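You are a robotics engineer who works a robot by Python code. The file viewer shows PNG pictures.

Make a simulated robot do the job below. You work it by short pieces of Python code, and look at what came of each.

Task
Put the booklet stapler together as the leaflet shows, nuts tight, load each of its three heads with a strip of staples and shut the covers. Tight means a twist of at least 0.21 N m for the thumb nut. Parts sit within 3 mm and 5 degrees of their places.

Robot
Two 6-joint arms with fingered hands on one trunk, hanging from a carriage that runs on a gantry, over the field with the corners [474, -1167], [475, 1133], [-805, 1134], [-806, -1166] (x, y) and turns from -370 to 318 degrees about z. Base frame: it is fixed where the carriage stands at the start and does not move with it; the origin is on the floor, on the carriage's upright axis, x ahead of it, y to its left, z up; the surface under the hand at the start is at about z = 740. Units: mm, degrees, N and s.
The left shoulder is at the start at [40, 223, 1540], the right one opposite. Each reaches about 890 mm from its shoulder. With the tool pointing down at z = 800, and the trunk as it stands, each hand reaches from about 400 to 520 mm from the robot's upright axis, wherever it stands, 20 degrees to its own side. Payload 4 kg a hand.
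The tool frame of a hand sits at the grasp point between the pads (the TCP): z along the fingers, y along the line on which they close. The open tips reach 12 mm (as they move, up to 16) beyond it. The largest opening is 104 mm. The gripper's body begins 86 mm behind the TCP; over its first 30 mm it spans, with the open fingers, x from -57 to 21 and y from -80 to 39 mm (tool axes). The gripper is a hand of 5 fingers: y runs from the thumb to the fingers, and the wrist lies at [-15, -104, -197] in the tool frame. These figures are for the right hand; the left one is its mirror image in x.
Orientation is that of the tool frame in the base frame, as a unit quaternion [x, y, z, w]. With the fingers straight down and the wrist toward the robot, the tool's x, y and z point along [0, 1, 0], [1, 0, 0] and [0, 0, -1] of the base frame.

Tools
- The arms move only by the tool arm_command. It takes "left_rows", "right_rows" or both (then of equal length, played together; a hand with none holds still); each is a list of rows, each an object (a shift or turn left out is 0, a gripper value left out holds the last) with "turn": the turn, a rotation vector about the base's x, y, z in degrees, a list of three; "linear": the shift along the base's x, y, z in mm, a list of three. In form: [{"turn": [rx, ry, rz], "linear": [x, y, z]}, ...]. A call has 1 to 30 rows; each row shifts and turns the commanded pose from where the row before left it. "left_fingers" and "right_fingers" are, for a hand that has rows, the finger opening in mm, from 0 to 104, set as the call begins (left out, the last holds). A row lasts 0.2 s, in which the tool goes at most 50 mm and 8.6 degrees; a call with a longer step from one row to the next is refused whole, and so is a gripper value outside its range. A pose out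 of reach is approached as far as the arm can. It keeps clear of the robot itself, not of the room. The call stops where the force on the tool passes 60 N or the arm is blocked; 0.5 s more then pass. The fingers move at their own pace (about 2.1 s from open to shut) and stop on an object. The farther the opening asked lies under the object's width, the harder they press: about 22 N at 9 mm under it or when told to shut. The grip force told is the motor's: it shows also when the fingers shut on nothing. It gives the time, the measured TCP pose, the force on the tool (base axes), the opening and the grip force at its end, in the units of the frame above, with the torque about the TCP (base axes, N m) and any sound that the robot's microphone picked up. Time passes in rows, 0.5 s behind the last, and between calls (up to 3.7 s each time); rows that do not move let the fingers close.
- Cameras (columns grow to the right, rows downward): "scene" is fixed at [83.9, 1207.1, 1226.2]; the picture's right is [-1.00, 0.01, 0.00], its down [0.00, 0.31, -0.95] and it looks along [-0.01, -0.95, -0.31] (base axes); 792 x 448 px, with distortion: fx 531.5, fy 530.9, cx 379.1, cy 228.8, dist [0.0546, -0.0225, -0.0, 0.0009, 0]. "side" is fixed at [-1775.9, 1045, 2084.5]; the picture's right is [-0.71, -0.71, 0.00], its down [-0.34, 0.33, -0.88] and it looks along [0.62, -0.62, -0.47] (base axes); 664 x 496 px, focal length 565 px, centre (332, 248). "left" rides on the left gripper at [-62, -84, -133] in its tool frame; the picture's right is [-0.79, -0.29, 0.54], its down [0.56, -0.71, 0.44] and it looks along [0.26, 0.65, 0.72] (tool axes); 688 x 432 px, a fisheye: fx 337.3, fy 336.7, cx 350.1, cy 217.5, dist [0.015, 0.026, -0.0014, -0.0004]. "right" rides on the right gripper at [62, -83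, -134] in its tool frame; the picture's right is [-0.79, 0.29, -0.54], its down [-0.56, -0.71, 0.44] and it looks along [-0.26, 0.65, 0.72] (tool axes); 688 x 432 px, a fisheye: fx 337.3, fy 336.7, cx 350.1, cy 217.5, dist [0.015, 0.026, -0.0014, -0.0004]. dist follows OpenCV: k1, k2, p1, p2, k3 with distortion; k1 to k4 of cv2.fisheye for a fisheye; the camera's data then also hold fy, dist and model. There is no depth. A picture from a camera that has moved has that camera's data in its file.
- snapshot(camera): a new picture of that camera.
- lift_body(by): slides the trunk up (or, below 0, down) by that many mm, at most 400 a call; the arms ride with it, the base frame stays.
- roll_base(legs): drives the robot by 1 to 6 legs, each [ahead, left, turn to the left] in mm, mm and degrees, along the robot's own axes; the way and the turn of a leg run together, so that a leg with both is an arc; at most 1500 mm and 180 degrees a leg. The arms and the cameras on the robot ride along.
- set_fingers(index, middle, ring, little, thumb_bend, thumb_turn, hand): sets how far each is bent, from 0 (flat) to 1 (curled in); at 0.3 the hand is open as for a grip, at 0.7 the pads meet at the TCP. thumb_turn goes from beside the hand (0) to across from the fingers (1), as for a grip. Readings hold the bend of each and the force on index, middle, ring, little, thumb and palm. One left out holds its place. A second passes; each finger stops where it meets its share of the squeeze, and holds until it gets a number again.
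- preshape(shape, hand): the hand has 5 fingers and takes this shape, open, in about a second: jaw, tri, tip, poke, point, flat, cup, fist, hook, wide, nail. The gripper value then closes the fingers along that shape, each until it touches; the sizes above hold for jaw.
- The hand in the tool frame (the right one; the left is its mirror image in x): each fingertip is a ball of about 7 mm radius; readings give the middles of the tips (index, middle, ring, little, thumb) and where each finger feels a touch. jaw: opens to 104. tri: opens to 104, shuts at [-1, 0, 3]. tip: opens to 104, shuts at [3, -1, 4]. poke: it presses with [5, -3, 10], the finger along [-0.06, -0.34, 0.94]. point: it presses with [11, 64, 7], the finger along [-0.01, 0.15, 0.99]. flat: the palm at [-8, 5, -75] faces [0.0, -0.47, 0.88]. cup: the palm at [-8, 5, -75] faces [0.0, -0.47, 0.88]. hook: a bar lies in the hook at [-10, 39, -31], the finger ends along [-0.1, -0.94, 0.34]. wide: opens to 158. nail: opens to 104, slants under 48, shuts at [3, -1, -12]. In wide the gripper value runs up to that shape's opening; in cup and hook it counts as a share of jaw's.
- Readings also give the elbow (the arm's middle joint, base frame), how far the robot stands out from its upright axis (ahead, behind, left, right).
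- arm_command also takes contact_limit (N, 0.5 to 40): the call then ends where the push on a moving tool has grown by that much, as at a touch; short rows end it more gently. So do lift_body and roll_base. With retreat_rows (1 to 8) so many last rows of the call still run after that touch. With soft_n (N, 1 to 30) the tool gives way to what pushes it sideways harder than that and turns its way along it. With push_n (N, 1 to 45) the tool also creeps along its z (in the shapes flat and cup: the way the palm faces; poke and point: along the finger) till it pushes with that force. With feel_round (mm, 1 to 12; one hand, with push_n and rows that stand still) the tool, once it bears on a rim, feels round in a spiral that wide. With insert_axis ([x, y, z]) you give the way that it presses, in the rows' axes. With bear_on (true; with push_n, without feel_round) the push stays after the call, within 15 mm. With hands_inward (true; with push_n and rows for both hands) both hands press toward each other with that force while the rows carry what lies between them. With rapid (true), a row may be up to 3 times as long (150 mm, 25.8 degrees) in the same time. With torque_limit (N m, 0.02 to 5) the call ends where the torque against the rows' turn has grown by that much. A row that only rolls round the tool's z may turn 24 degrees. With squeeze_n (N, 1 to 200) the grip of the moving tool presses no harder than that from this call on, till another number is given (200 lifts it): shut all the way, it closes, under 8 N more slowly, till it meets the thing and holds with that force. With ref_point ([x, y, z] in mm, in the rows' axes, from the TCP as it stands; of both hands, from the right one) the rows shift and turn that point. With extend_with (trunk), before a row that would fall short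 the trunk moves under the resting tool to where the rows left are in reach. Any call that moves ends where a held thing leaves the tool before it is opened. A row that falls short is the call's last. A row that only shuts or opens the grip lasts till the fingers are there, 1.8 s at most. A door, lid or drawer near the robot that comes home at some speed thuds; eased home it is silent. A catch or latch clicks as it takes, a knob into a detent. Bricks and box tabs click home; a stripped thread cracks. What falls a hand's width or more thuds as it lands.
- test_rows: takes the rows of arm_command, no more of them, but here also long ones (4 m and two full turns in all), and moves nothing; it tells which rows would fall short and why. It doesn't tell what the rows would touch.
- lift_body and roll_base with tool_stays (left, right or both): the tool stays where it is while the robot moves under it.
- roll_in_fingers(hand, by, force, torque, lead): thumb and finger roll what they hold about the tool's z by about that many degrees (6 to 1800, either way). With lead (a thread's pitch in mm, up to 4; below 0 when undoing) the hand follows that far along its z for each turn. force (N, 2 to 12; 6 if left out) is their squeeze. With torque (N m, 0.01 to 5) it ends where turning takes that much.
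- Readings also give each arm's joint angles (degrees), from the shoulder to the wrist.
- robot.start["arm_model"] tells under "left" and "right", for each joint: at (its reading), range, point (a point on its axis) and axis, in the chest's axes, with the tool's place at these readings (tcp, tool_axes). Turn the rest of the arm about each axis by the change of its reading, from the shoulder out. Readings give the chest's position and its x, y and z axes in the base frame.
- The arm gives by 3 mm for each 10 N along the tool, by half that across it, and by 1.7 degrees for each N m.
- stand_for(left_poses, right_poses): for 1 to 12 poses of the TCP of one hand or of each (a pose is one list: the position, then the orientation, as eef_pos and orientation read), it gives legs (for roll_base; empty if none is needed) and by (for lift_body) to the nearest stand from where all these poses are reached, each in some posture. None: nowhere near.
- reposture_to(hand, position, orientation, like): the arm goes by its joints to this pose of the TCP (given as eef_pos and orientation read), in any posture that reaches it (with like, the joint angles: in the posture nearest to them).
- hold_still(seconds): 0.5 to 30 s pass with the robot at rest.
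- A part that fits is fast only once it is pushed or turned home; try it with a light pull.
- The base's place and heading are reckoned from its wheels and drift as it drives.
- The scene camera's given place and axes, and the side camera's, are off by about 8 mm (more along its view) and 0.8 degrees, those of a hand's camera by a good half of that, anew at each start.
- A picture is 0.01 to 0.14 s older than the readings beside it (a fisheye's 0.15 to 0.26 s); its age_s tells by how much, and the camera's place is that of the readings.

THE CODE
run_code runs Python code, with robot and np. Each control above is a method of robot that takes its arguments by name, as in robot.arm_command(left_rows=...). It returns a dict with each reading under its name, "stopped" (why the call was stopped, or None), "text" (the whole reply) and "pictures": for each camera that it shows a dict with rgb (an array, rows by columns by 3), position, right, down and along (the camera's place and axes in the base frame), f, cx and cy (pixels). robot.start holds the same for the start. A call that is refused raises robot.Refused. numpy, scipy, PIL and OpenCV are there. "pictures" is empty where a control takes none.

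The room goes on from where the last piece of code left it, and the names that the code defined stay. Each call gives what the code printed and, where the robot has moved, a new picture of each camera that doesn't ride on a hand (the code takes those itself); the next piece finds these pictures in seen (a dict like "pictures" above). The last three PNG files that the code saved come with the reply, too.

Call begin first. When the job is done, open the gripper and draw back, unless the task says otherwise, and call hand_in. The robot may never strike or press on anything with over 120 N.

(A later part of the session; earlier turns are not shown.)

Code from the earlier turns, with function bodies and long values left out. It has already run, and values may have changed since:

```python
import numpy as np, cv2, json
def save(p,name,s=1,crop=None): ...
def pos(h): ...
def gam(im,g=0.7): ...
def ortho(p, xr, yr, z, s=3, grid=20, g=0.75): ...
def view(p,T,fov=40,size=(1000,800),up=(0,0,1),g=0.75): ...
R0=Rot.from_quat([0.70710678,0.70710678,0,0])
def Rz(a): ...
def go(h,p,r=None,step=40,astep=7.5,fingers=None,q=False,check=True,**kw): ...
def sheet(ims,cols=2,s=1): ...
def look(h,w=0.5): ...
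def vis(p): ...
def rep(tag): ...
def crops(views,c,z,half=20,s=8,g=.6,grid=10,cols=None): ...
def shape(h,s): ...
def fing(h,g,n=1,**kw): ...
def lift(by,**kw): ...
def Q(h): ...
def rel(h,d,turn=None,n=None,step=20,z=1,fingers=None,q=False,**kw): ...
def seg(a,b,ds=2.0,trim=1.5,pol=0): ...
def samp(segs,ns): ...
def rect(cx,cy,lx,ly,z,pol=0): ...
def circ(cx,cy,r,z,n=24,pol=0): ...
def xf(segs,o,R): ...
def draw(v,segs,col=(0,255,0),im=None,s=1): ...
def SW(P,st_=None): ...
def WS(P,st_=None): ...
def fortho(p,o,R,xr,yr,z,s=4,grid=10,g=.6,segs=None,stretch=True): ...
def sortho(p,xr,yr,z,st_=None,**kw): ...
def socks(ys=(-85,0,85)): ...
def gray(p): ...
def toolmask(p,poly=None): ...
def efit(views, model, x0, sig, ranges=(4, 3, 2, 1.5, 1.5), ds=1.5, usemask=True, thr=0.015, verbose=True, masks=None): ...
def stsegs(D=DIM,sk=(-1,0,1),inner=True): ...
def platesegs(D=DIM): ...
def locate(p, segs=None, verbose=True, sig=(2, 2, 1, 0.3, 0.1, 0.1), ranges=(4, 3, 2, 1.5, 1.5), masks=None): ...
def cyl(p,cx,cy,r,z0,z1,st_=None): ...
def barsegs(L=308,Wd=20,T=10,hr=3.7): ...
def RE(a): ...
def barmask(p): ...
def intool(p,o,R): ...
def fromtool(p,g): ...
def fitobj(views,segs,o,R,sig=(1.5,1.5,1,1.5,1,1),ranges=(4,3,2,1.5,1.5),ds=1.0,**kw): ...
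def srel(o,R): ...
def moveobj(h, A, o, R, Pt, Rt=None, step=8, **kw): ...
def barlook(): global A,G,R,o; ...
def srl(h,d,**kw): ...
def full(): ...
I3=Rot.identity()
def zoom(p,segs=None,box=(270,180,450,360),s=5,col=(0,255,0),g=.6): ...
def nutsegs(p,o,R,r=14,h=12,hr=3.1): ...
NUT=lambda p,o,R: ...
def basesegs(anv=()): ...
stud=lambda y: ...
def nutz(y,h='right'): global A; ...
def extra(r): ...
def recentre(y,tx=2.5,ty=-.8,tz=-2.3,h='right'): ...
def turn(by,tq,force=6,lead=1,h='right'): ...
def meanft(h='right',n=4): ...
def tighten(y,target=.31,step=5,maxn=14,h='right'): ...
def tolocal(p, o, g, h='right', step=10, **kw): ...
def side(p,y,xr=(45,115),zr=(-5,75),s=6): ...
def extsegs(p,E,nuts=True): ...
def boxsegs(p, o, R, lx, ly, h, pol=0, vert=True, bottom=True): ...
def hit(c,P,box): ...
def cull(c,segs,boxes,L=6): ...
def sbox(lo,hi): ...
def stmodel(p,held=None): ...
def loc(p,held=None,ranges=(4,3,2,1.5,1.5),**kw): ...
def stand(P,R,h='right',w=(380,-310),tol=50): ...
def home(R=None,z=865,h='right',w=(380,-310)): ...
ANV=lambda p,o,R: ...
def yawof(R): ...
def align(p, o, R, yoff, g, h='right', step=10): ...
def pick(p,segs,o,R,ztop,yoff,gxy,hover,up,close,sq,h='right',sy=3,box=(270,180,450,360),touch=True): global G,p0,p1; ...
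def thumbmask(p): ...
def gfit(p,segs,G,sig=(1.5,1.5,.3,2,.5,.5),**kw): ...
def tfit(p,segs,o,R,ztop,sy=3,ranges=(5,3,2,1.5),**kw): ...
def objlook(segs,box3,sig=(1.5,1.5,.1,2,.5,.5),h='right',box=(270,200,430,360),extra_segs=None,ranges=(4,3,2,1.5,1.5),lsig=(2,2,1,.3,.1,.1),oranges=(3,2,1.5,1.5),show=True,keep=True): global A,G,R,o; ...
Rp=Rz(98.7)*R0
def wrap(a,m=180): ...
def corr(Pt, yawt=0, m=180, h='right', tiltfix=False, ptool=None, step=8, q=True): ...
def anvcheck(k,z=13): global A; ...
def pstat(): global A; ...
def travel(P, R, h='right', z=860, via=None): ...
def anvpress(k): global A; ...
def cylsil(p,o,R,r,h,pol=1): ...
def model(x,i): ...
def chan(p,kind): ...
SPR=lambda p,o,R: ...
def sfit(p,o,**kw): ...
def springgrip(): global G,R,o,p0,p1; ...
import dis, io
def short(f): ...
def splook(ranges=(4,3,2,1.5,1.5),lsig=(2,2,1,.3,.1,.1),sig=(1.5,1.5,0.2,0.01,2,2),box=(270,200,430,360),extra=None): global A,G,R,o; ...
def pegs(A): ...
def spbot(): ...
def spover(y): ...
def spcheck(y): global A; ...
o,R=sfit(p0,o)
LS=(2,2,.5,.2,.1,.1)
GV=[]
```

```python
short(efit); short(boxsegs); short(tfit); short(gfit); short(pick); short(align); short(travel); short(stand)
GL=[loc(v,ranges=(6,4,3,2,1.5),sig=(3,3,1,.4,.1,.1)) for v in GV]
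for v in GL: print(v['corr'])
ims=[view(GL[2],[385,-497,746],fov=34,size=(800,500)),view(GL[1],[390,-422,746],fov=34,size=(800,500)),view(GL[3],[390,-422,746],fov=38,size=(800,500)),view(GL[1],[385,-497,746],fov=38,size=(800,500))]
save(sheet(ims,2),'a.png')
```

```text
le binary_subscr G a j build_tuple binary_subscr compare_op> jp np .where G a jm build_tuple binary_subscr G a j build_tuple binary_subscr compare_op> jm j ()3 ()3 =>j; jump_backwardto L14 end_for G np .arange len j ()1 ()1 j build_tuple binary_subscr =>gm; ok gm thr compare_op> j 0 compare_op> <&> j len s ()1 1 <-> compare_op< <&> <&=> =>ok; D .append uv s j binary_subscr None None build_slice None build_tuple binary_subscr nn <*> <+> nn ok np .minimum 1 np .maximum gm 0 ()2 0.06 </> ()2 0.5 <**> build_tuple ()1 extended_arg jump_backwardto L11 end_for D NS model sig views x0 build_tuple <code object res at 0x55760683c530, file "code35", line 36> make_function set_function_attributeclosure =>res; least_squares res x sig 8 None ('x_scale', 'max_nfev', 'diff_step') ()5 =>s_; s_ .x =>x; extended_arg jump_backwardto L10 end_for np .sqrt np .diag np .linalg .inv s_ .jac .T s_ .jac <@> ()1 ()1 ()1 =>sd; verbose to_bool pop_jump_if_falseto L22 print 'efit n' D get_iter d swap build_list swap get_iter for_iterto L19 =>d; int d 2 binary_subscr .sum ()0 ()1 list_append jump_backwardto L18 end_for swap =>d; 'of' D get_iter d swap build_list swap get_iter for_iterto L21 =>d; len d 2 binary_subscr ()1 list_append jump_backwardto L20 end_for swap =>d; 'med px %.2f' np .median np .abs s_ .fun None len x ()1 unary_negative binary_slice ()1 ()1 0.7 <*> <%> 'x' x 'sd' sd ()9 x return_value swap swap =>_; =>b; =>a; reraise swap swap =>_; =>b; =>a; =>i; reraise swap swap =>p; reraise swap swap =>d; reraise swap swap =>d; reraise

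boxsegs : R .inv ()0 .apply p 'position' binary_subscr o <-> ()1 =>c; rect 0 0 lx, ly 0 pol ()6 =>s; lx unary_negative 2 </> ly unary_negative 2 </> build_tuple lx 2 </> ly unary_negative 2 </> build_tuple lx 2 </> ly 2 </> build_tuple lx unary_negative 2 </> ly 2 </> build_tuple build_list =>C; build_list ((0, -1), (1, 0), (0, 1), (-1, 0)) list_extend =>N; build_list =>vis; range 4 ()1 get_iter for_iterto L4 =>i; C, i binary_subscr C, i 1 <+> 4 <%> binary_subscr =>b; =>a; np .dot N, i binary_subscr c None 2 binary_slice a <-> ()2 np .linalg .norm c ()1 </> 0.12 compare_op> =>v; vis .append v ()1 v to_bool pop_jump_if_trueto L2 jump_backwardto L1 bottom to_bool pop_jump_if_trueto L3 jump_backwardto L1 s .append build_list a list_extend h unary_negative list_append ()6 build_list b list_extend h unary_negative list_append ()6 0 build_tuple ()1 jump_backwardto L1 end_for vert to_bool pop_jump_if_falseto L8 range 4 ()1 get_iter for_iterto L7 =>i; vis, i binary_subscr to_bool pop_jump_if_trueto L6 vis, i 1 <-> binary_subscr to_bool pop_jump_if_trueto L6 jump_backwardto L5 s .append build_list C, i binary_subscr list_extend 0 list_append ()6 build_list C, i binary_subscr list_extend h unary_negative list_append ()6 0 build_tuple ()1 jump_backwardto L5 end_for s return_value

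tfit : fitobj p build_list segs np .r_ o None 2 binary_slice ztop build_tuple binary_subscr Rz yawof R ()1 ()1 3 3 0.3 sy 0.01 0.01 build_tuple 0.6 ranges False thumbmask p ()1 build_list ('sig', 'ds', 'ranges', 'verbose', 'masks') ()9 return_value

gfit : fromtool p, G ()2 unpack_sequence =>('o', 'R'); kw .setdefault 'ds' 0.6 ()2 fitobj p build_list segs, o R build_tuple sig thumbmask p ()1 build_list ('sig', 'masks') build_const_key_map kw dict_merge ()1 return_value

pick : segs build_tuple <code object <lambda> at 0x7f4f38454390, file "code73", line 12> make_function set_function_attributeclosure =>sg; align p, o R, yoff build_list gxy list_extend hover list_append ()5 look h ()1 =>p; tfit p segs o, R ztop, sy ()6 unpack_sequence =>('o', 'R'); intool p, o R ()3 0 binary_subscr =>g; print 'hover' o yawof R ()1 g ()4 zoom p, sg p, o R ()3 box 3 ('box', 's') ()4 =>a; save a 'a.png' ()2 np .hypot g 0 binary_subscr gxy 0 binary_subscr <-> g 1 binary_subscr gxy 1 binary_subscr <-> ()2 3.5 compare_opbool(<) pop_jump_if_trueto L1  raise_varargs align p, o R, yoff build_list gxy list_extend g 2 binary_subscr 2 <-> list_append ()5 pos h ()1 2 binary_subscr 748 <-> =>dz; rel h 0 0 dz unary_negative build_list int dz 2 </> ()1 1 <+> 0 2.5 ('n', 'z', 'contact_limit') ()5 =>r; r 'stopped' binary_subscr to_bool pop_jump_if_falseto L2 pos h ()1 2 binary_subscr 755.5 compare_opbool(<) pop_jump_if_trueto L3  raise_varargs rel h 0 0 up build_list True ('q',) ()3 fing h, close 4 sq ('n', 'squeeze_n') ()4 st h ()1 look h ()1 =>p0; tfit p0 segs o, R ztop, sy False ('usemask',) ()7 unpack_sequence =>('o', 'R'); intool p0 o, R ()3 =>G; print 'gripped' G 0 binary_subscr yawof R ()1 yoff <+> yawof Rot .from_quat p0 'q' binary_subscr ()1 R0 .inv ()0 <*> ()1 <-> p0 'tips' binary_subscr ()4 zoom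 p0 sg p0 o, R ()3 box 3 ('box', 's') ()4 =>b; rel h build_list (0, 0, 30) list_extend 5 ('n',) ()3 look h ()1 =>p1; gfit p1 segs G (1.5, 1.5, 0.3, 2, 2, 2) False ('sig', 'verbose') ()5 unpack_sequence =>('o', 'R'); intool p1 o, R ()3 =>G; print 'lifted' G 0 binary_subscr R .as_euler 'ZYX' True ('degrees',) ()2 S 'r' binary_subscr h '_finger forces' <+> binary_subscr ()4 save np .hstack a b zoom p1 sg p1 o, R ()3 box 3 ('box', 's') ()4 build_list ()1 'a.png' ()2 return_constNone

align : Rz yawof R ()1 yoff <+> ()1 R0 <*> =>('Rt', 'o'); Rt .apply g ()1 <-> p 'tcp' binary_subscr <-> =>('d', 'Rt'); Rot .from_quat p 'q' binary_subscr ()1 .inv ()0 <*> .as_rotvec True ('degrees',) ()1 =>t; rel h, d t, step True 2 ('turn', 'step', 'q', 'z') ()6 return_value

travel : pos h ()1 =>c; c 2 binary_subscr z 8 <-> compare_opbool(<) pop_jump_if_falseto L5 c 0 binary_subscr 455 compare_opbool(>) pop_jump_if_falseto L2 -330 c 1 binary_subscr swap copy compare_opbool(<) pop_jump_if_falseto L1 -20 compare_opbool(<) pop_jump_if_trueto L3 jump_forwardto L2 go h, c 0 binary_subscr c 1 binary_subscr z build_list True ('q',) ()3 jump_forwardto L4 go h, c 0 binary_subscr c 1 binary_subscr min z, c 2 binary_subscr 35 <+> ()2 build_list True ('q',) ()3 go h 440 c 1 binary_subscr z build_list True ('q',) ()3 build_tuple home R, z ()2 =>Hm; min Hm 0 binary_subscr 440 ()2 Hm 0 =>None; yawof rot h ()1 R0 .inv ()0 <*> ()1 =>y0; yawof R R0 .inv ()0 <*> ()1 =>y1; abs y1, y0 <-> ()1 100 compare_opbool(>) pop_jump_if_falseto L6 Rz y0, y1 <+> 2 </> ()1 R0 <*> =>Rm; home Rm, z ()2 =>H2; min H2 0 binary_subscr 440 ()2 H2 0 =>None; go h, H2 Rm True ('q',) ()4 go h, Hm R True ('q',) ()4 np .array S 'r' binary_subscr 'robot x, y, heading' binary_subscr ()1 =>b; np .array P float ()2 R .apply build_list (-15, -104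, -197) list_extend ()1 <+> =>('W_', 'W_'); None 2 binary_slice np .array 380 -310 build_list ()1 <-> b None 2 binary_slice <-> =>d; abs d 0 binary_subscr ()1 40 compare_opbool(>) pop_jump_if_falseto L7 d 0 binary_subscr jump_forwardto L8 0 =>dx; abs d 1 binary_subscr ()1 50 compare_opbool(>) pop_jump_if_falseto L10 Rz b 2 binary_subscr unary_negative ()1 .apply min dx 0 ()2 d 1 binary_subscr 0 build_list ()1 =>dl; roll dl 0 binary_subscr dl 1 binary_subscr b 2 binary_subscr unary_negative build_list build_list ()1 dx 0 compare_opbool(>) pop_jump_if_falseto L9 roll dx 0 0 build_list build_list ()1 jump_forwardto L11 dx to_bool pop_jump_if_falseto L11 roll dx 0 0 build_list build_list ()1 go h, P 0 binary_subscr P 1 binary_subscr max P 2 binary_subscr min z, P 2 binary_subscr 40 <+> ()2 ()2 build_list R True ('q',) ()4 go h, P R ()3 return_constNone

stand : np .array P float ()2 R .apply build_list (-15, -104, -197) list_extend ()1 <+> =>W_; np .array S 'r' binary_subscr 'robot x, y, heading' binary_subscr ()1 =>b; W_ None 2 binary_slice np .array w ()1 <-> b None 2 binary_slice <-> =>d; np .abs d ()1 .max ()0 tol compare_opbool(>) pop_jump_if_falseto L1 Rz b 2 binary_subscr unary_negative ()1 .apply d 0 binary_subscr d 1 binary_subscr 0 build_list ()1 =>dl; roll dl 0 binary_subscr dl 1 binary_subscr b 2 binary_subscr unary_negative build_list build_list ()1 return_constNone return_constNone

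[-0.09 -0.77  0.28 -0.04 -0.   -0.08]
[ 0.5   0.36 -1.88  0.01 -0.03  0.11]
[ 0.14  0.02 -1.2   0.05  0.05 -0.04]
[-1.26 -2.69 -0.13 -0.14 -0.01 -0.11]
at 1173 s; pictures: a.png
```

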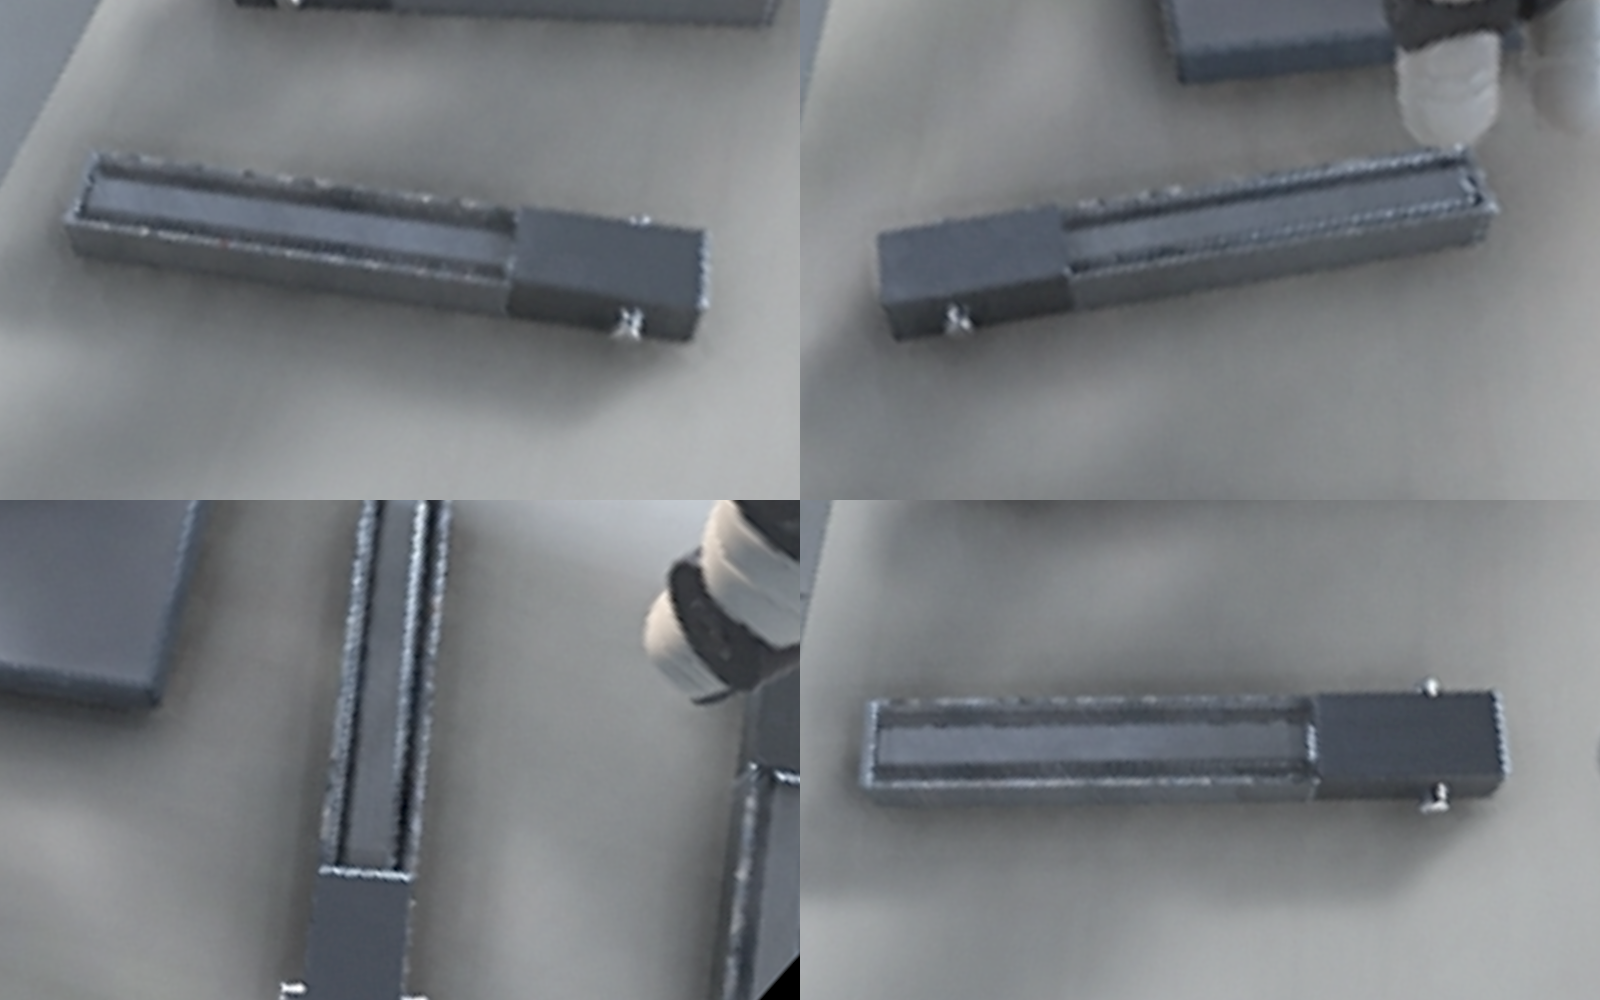

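```python
import types
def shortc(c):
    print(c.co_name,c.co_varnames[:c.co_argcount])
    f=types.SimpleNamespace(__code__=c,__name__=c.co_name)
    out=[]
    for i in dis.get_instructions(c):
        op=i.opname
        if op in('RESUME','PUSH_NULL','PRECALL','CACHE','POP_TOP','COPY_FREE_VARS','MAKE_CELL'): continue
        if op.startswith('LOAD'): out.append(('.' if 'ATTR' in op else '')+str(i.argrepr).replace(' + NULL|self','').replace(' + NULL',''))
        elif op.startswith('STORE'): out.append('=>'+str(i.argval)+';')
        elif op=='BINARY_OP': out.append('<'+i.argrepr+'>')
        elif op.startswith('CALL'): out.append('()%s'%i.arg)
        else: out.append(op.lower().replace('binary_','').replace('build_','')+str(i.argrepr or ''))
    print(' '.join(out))
for c in fitobj.__code__.co_consts:
    if isinstance(c,types.CodeType): shortc(c)
shortc(cylsil.__code__); shortc(rect.__code__); shortc(chan.__code__); shortc(thumbmask.__code__)
print(rect(0,0,2,4,0,1))
```

```text
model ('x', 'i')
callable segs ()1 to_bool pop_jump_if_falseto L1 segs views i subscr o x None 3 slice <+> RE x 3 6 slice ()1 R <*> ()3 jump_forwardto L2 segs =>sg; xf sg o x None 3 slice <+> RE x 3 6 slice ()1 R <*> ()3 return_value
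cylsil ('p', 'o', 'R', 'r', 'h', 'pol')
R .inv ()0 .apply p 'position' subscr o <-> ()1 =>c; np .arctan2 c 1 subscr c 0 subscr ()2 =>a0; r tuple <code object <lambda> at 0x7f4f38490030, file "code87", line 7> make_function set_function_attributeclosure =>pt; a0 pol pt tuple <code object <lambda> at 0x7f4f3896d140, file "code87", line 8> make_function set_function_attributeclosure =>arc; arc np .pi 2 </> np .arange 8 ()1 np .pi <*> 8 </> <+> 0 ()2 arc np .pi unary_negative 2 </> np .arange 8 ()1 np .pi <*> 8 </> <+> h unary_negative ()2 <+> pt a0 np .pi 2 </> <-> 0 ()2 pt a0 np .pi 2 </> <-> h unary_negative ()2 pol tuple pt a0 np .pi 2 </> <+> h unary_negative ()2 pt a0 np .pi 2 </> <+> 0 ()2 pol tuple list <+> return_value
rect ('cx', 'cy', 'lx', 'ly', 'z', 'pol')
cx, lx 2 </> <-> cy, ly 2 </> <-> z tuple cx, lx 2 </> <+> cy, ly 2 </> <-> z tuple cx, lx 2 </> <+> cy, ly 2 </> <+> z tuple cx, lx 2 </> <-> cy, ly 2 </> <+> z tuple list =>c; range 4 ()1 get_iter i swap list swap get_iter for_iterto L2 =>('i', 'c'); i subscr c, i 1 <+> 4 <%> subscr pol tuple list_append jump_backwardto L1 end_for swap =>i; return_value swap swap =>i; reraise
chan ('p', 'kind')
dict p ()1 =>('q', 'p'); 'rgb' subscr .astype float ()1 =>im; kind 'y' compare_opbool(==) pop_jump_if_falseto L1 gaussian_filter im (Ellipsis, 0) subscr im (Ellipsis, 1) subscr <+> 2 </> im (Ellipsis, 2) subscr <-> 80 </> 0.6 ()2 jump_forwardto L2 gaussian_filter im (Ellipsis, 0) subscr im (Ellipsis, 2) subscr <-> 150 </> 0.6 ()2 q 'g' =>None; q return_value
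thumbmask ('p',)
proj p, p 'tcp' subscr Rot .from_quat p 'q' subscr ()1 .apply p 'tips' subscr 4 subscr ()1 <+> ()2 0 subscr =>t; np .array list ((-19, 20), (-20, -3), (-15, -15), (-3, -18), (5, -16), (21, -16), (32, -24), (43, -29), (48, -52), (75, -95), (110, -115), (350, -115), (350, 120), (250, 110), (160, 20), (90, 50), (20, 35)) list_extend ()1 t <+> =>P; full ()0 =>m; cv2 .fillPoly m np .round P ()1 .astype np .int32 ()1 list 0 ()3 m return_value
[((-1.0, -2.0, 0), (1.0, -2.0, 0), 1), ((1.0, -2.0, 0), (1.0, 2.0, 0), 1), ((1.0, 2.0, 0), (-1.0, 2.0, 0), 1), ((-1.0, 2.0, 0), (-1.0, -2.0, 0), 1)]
at 1173 s; pictures: none, as the robot has not moved
```

```python
from scipy.spatial import ConvexHull
def hullidx(p,o,R,pts):
    c=R.inv().apply(p['position']-o); pts=np.array(pts,float); m=pts.mean(0); w=(c-m)/np.linalg.norm(c-m)
    u=np.cross([0.3,0.2,1.0] if abs(w[2])<.9 else [0,1,0],w); u/=np.linalg.norm(u); v=np.cross(w,u)
    d=pts-c; dep=-(d@w); xy=np.c_[d@u/dep,d@v/dep]
    return list(ConvexHull(xy).vertices)
def boxpts(x0,x1,w,z0,z1): return [(x,y,z) for x in (x0,x1) for y in (-w/2,w/2) for z in (z0,z1)]
def hs(pts,idx,pol): return [(pts[idx[k]],pts[idx[(k+1)%len(idx)]],pol) for k in range(len(idx))]
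ZT=738.7
M0=[(np.array([344.3,-430,752]),-166.8),(np.array([429,-492.5,752]),5.2)]
D0=np.array([12,-106,17,13.3,-23.])
IDX={}
for i,v in enumerate(GL):
    for k,(oo,yw) in enumerate(M0): IDX[i,k]=hullidx(v,oo,Rz(yw),boxpts(D0[1],D0[0],D0[2],-D0[3],0))
use={0:[0,1],1:[0,1],2:[0,1],3:[0]}
def model(x,i):
    D=D0+np.r_[0,x[6:10]]; out=[]
    for k in use[i]:
        oo,yw=M0[k]; oo=np.r_[oo[:2]+x[3*k:3*k+2],ZT+D[3]]; Rk=Rz(yw+x[3*k+2])
        sg=hs(boxpts(D[1],D[0],D[2],-D[3],0),IDX[i,k],-1)+[((D[4],-D[2]/2,0),(D[4],D[2]/2,0),0)]
        out+=xf(sg,oo+np.r_[x[10+2*i:12+2*i],0],Rk)
    return out
x=efit(GL,model,np.zeros(18),np.r_[[3,3,2]*2,2,2,2,2,[.6]*8],ranges=(4,3,2,1.5,1.5),ds=1)
print(D0+np.r_[0,x[6:10]])
ims=[zoom(GL[i],model(x,i),box=b,s=3) for i,b in enumerate([(20,200,300,432),(100,130,380,362),(120,70,400,302),(100,200,380,432)])]
save(sheet(ims,2),'a.png')
```

```text
efit n [388, 450, 490, 156] of [584, 608, 608, 304] med px 0.31 x [-2.81  0.8  -1.47  0.39 -0.21  0.5   0.12 -1.78 -1.79 -0.77  0.36  0.55 -0.33 -0.52 -0.38  0.13  0.25 -0.14] sd [0.3  0.31 0.06 0.31 0.3  0.06 0.13 0.08 0.15 0.09 0.3  0.3  0.3  0.3  0.31 0.3  0.31 0.3 ]
[  12.   -105.88   15.22   11.51  -23.77]
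at 1173 s; pictures: a.png
```

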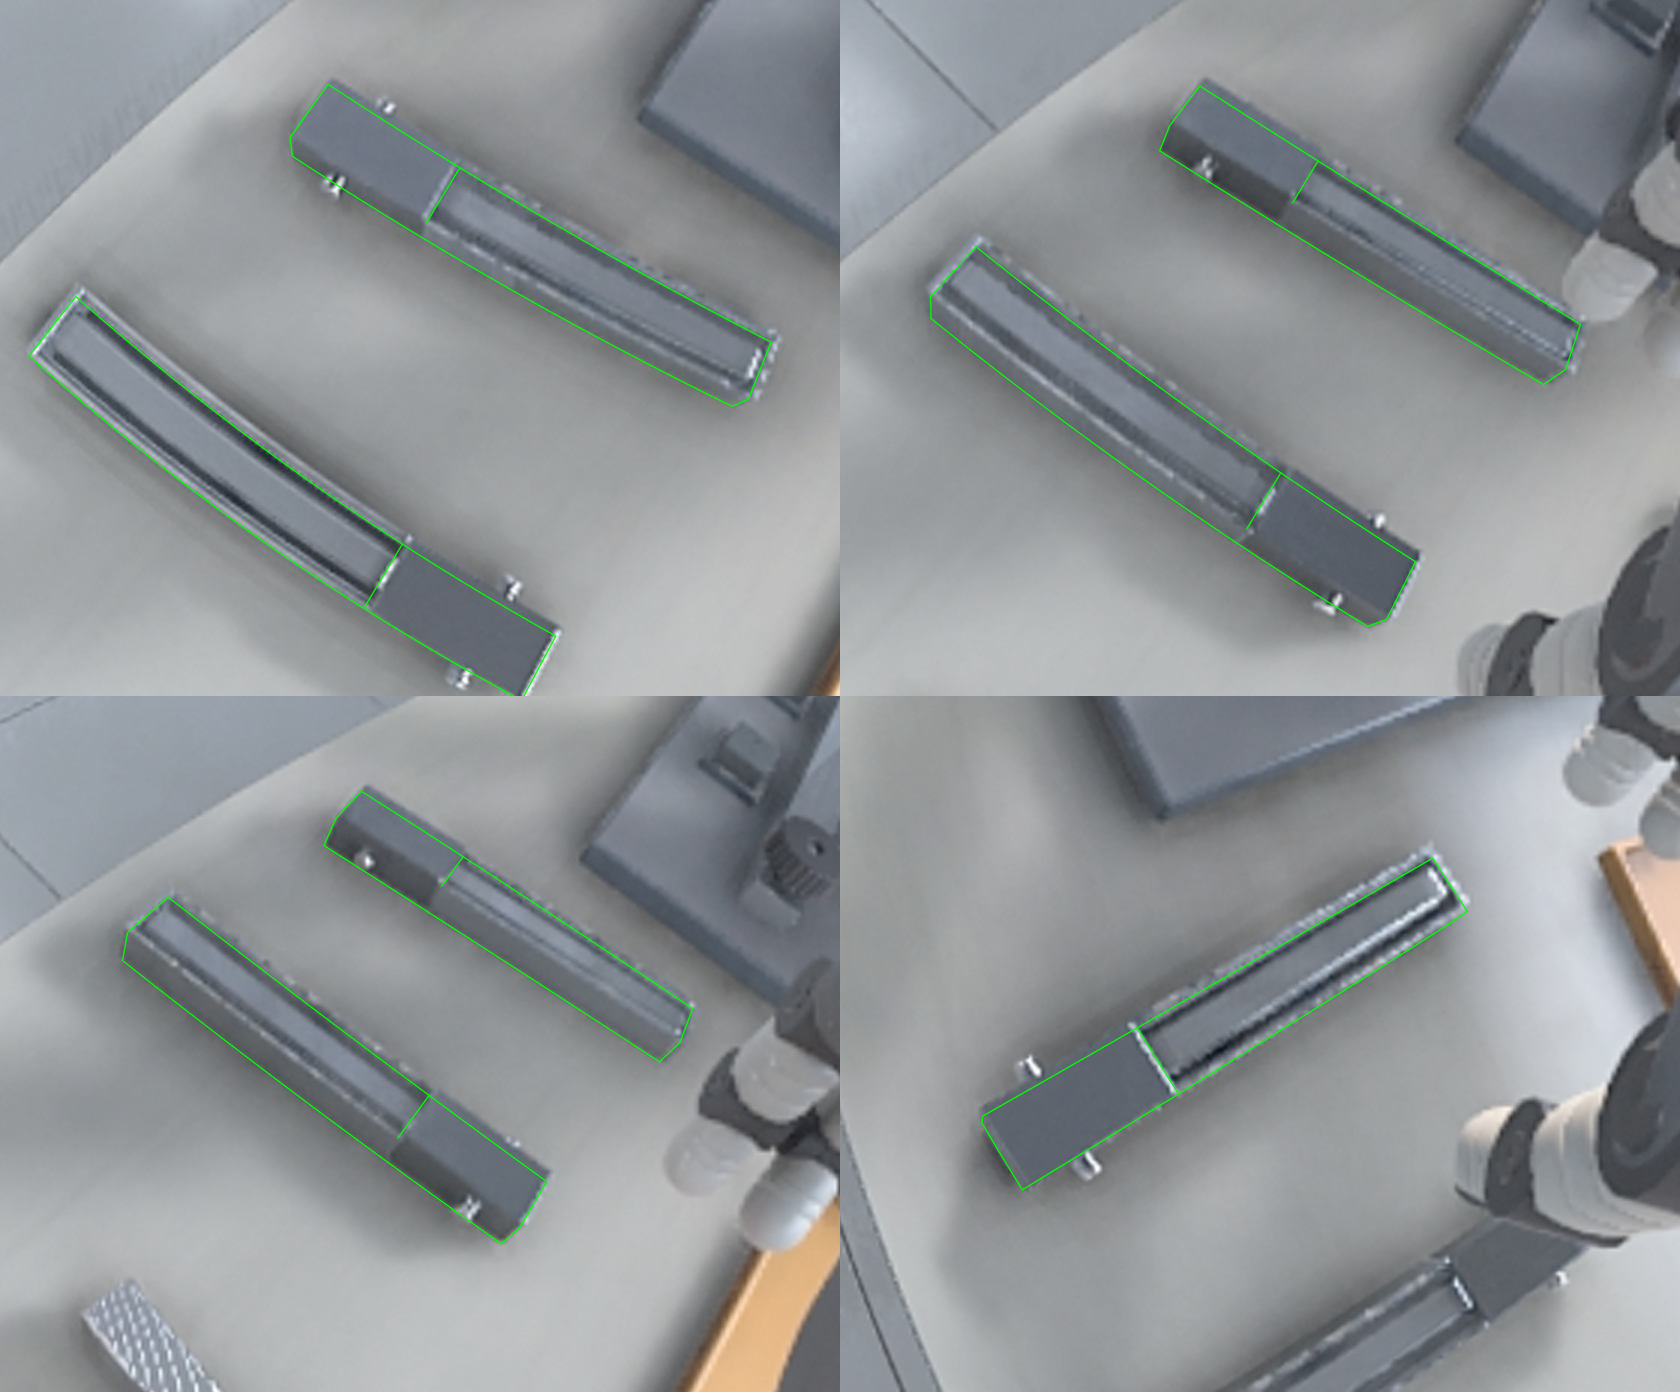

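```python
o2=np.array([429.5,-492.2,752]); R2=Rz(5.6)
o1=np.array([341.5,-428.7,752]); R1=Rz(-168.3)
a=fortho(GL[0],o2,R2,(-112,18),(-16,16),0,s=11,grid=5)
b=fortho(GL[3],o1,R1,(-112,18),(-16,16),0,s=11,grid=5)
c=fortho(GL[1],o2,R2,(-112,18),(-16,16),0,s=11,grid=5)
print(a.shape, R2.inv().apply(GL[0]['position']-o2), R1.inv().apply(GL[3]['position']-o1),R2.inv().apply(GL[1]['position']-o2))
save(np.hstack([a,b,c]),'a.png')
```

```text
(1430, 352, 3) [-27.87   3.39 219.34] [ 26.41  11.5  201.81] [-45.94 -77.38 203.43]
at 1173 s; pictures: a.png
```

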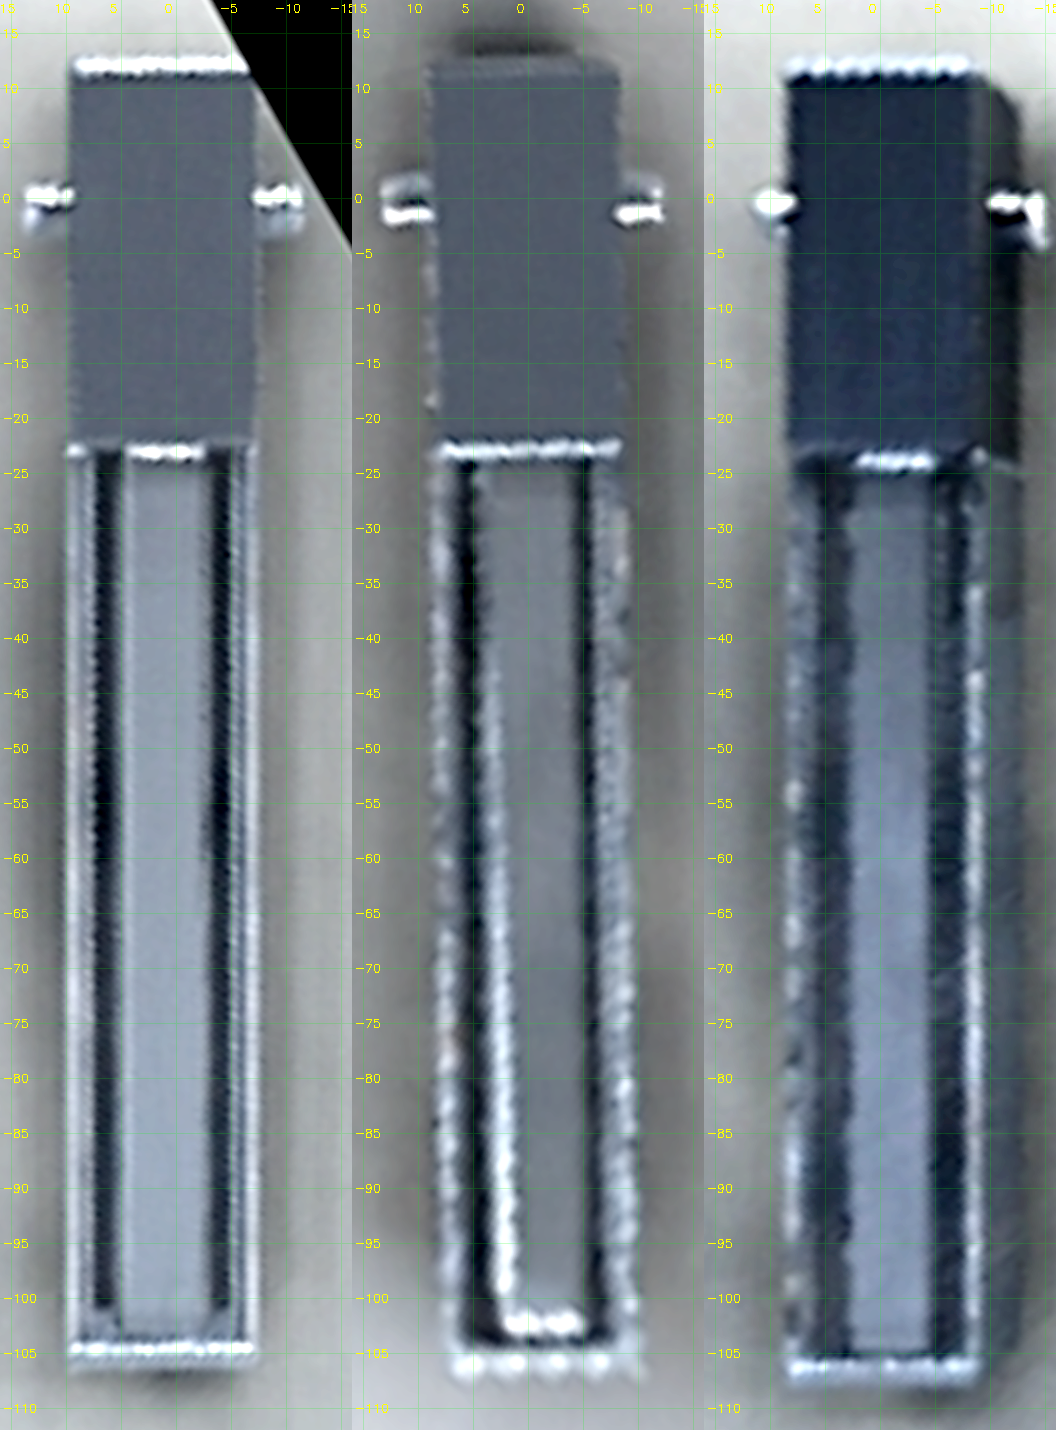

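```python
MD=dict(xr=12.3,xb=-22.7,xn=-106.5,W=17.2,H=12.3,rw=4.0,rz=-2.5,wi=6.6)
def magsegs(c,D,pol=-1,x1=99,rail=True):
    xr,xb,xn,W,H,rw,rz,wi=[D[k] for k in ('xr','xb','xn','W','H','rw','rz','wi')]; w=W/2; s=[]
    e=min(x1,xb-4)
    if rail:
        s+=[((xn+7,-rw,rz),(e,-rw,rz),1),((e,rw,rz),(xn+7,rw,rz),1)]
    sg=-1 if c[1]<0 else 1      # side that faces the camera
    steep=abs(c[1])<w+0.08*c[2]
    def add(a,b,pl): s.append((a,b,pl) if sg<0 else (b,a,pl))
    if not steep: add((xn+1,sg*w,-H),(min(x1,xr-1),sg*w,-H),pol)
    elif x1>xr: add((xb+1,sg*w,0),(xr-1,sg*w,0),pol)
    if x1>xr:
        add((xr-1,-sg*w,0),(xb+1,-sg*w,0),pol)
        zr=-H if c[0]>xr else 0
        s.append(((xr,-w+1,zr),(xr,w-1,zr),pol))
    zn=-H if c[0]<xn else 0
    s.append(((xn,w-1,zn),(xn,-w+1,zn),pol))
    return s
def MAG(p,o,R,**kw): return magsegs(R.inv().apply(p['position']-o),MD,**kw)
M0=[(o1,-168.5),(o2,5.6)]
keys=['xn','W','H','rw','rz']
CC={(i,k):Rz(M0[k][1]).inv().apply(GL[i]['position']-M0[k][0]) for i in range(4) for k in range(2)}
def model(x,i):
    D=dict(MD); 
    for j,k in enumerate(keys): D[k]+=x[6+j]
    out=[]
    for k in use[i]:
        oo,yw=M0[k]; oo=np.r_[oo[:2]+x[3*k:3*k+2],ZT+D['H']]; Rk=Rz(yw+x[3*k+2])
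        out+=xf(magsegs(CC[i,k],D),oo+np.r_[x[11+2*i:13+2*i],0],Rk)
    return out
x=efit(GL,model,np.zeros(19),np.r_[[3,3,2]*2,2,1,1,1,1,[.6]*8],ranges=(3,2,1.5,1.5),ds=1)
print({k:MD[k]+x[6+j] for j,k in enumerate(keys)})
ims=[zoom(GL[i],model(x,i),box=b,s=3) for i,b in enumerate([(20,200,300,432),(100,130,380,362),(120,70,400,302),(100,200,380,432)])]
save(sheet(ims,2),'a.png')
```

```text
efit n [504, 575, 597, 203] of [550, 634, 634, 234] med px 0.35 x [ 0.32  0.26  0.48 -0.59  0.43  0.02  2.   -0.18  1.23  0.11 -0.33  1.03  0.66 -0.56 -0.6  -0.26  0.03 -0.22 -0.06] sd [0.31 0.31 0.05 0.32 0.3  0.05 0.15 0.1  0.18 0.03 0.14 0.31 0.3  0.31 0.3  0.31 0.3  0.33 0.3 ]
{'xn': np.float64(-104.50258630667564), 'W': np.float64(17.02365476807868), 'H': np.float64(13.533995356937497), 'rw': np.float64(4.111222781986073), 'rz': np.float64(-2.831531711588865)}
at 1173 s; pictures: a.png
```

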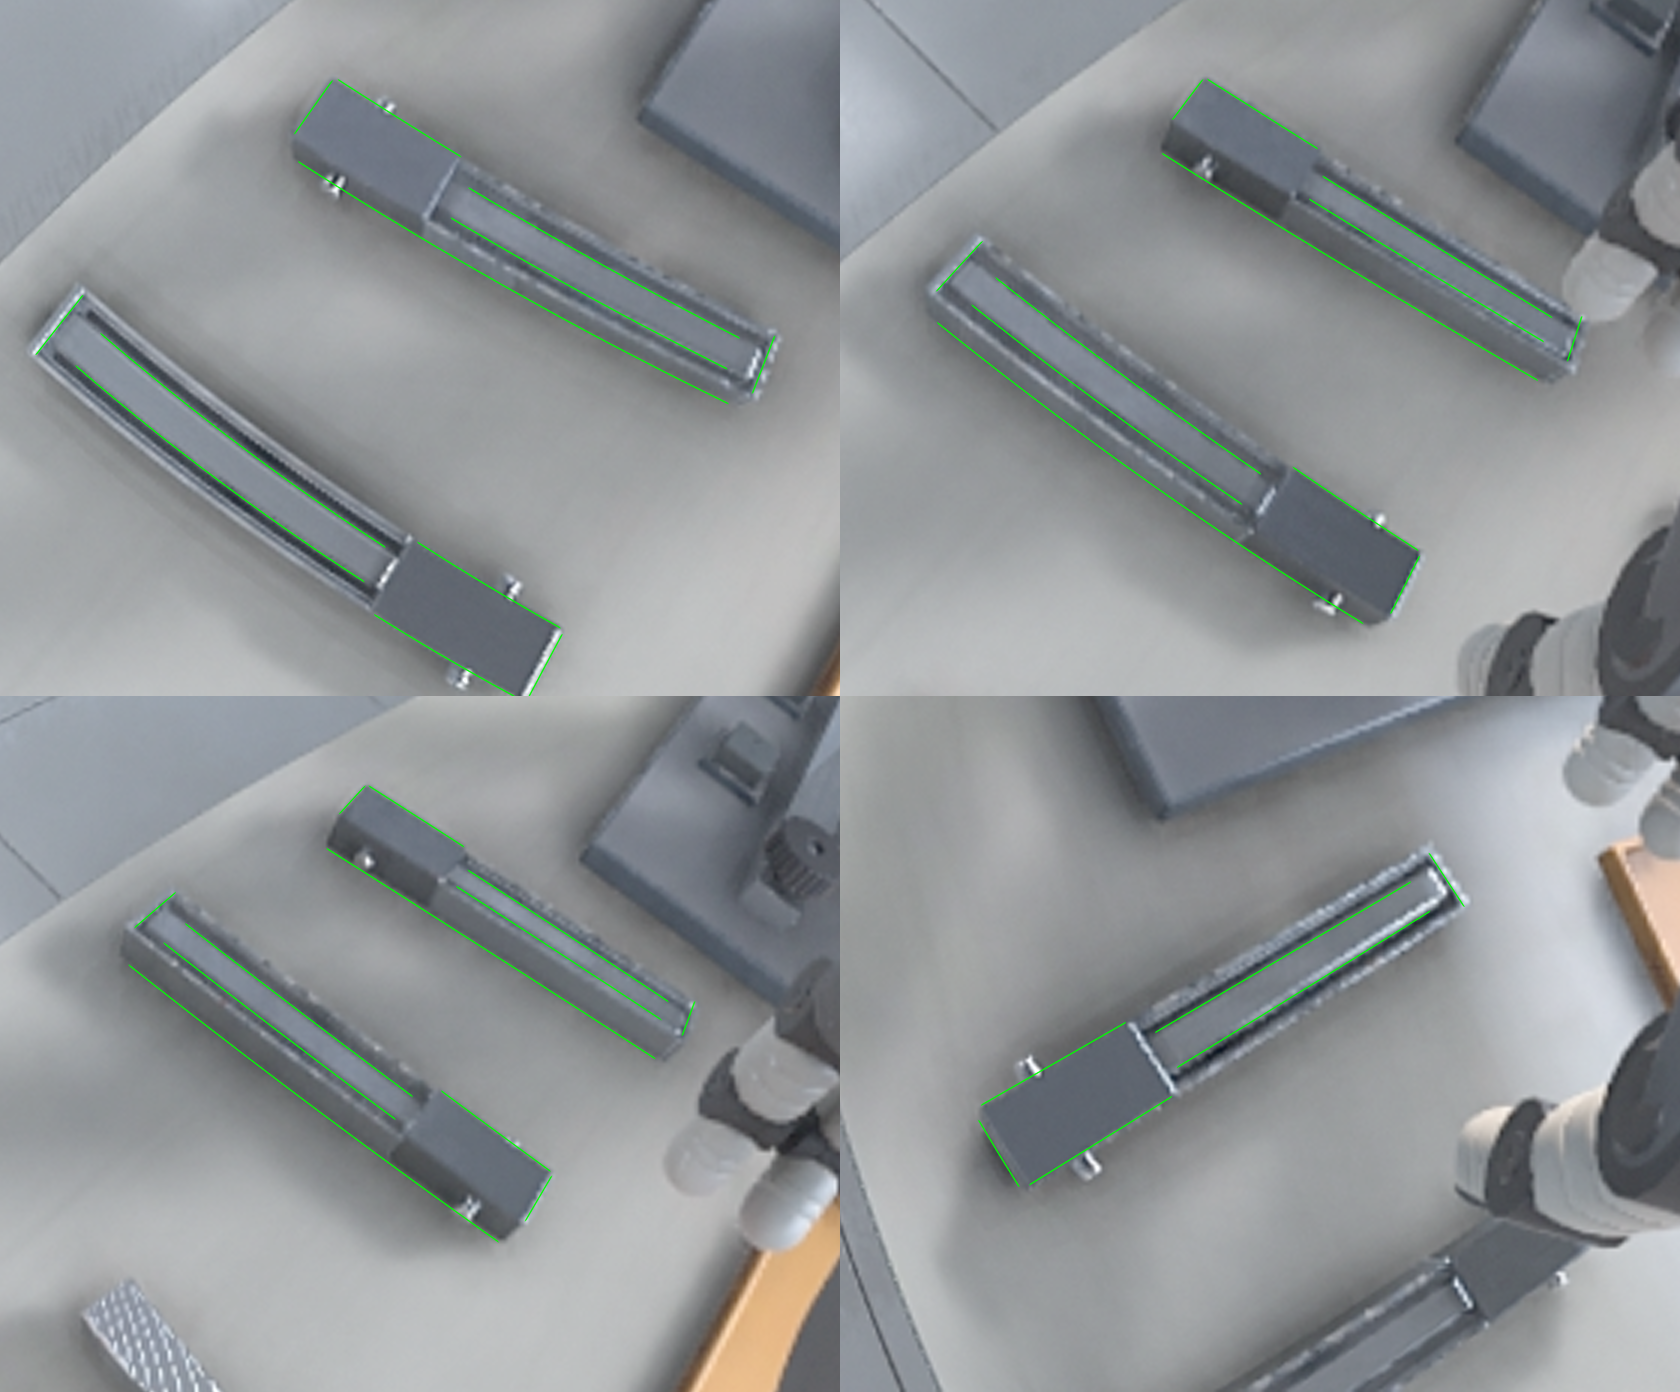

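```python
MD.update(xr=11.9,xn=-104.0,W=17.05,H=13.5,rw=4.1,rz=-2.8,xb=-22)
def magsegs(c,D,pol=-1,x1=99,x0=-999,rail=True):
    xr,xb,xn,W,H,rw,rz,wi=[D[k] for k in ('xr','xb','xn','W','H','rw','rz','wi')]; w=W/2; s=[]
    e=min(x1,xb-4)
    if rail: s+=[((max(x0,xn+5),-rw,rz),(e,-rw,rz),1),((e,rw,rz),(max(x0,xn+5),rw,rz),1)]
    sg=-1 if c[1]<0 else 1
    steep=abs(c[1])<w+0.08*c[2]
    def add(a,b,pl): s.append((a,b,pl) if sg<0 else (b,a,pl))
    if not steep: add((max(x0,xn),sg*w,-H),(min(x1,xr-1),sg*w,-H),pol)
    elif x1>xr: add((xb+1,sg*w,0),(xr-1,sg*w,0),pol)
    if x1>xr:
        add((xr-1,-sg*w,0),(xb+1,-sg*w,0),pol)
        zr=-H if c[0]>xr+15 else 0
        s.append(((xr,-w+1,zr),(xr,w-1,zr),pol))
    if x0<xn: s.append(((xn,6,0),(xn,-6,0),-1))
    return s
MZ=ZT+13.5
def MAGF(p,o,R): return MAG(p,o,R,x1=-52)
def magdraw(p,o,R): 
    pts=boxpts(-106,12.6,17.05,-13.5,0)
    return xf(MAG(p,o,R)+rect(-46.7,0,118.6,17.05,0)+[((0,-12.7,-6),(0,12.7,-6),0),((-22,-8.5,0),(-22,8.5,0),0)],o,R)
fing('right',36,squeeze_n=12)
o=np.array([428.9,-491.8,MZ]); R=Rz(5.6)
P=o+R.apply([-38,0,0]); 
go('right',[P[0]+20,P[1],815],Rz(95.6)*R0,q=True)
p=look('right'); o,R=tfit(p,MAG,o,R,MZ); print(o,yawof(R),intool(p,o,R)[0])
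o_,R_=tfit(p,MAGF,o,R,MZ); print(o_,yawof(R_))
save(zoom(p,magdraw(p,o,R),box=(140,140,440,380),s=4),'a.png')
```

```text
[ 426.9  -492.06  752.06] 5.683914713210639 [-17.61  -0.94  63.01]
[ 426.94 -492.57  752.12] 5.310621740441923
at 1177 s; pictures: scene, side, a.png
```

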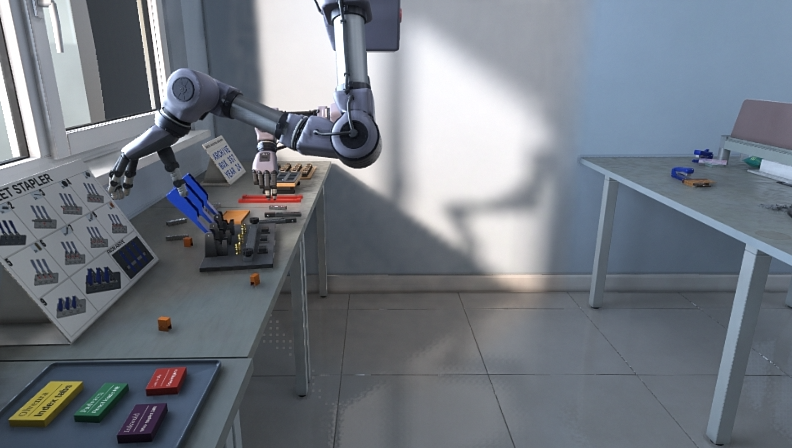

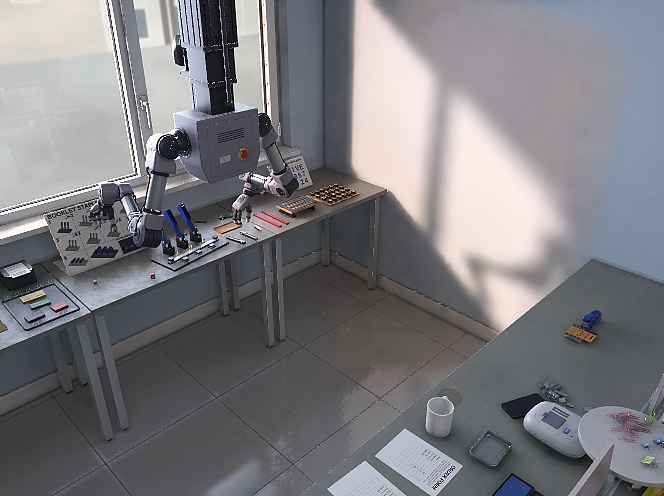

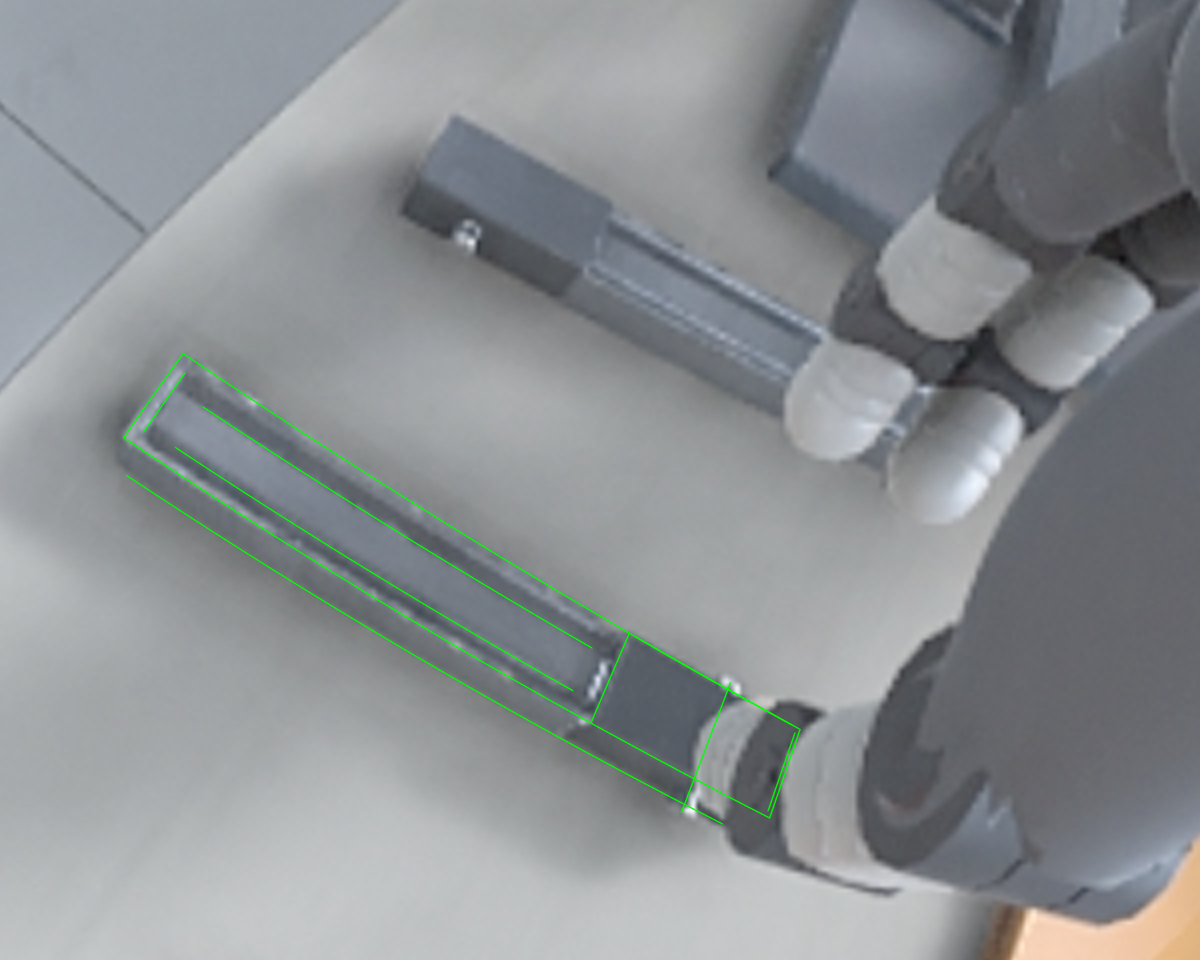

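```python
pick(p,MAGF,o,R,MZ,90,(-38,-0.7),20,1.0,0,14,box=(150,130,420,360))
```

```text
hover [ 427.82 -494.22  751.95] 5.368246489227584 [-37.96  -0.78  19.38]
  >> stopped in row 11 (right hand): the force on the tool changed by as much as was asked; the commanded pose now lies on the row's line, as far along as the tool got
right pos [ 389.8 -497.5  751.9] rpy [ 0.11 -0.01 95.62] F [-1.0, -0.5, 0.7] T [-0.04, -0.02, 0.0] gap 35.0 gf 0.0 ff [0.0, 0.0, 0.0, 0.1, 0.7, 0.0] stop stopped in row 11 (right hand): the force on the tool changed by as much as was asked; the commanded pose now lies on the row's line, as far along as the tool got
right pos [ 390.5 -495.5  753.7] rpy [ 0.11 -0.12 95.62] F [-0.2, 0.6, -0.3] T [0.02, -0.01, -0.02] gap 10.4 gf 14.1 ff [9.1, 5.3, 0.1, 0.0, 14.3, 0.0] stop None
gripped [-38.21  -1.77   1.24] 0.14494080425930633 [[6.8, 12.7, 4.7], [-9.4, 13.5, 3.7], [-26.2, -4.5, -66.3], [-43.0, -7.0, -70.3], [-1.0, -15.8, 2.5]]
right pos [ 390.7 -495.3  782.9] rpy [ 0.11 -0.01 95.62] F [-0.1, -1.1, -0.7] T [0.0, 0.05, -0.01] gap 10.4 gf 14.3 ff [8.8, 5.5, 0.0, 0.1, 14.3, 0.1] stop None
lifted [-38.27  -1.01   1.21] [ 6.72 -0.65  5.4 ] [8.8, 5.2, 0.0, 0.1, 14.1, 0.1]
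at 1188 s; pictures: scene, side
```

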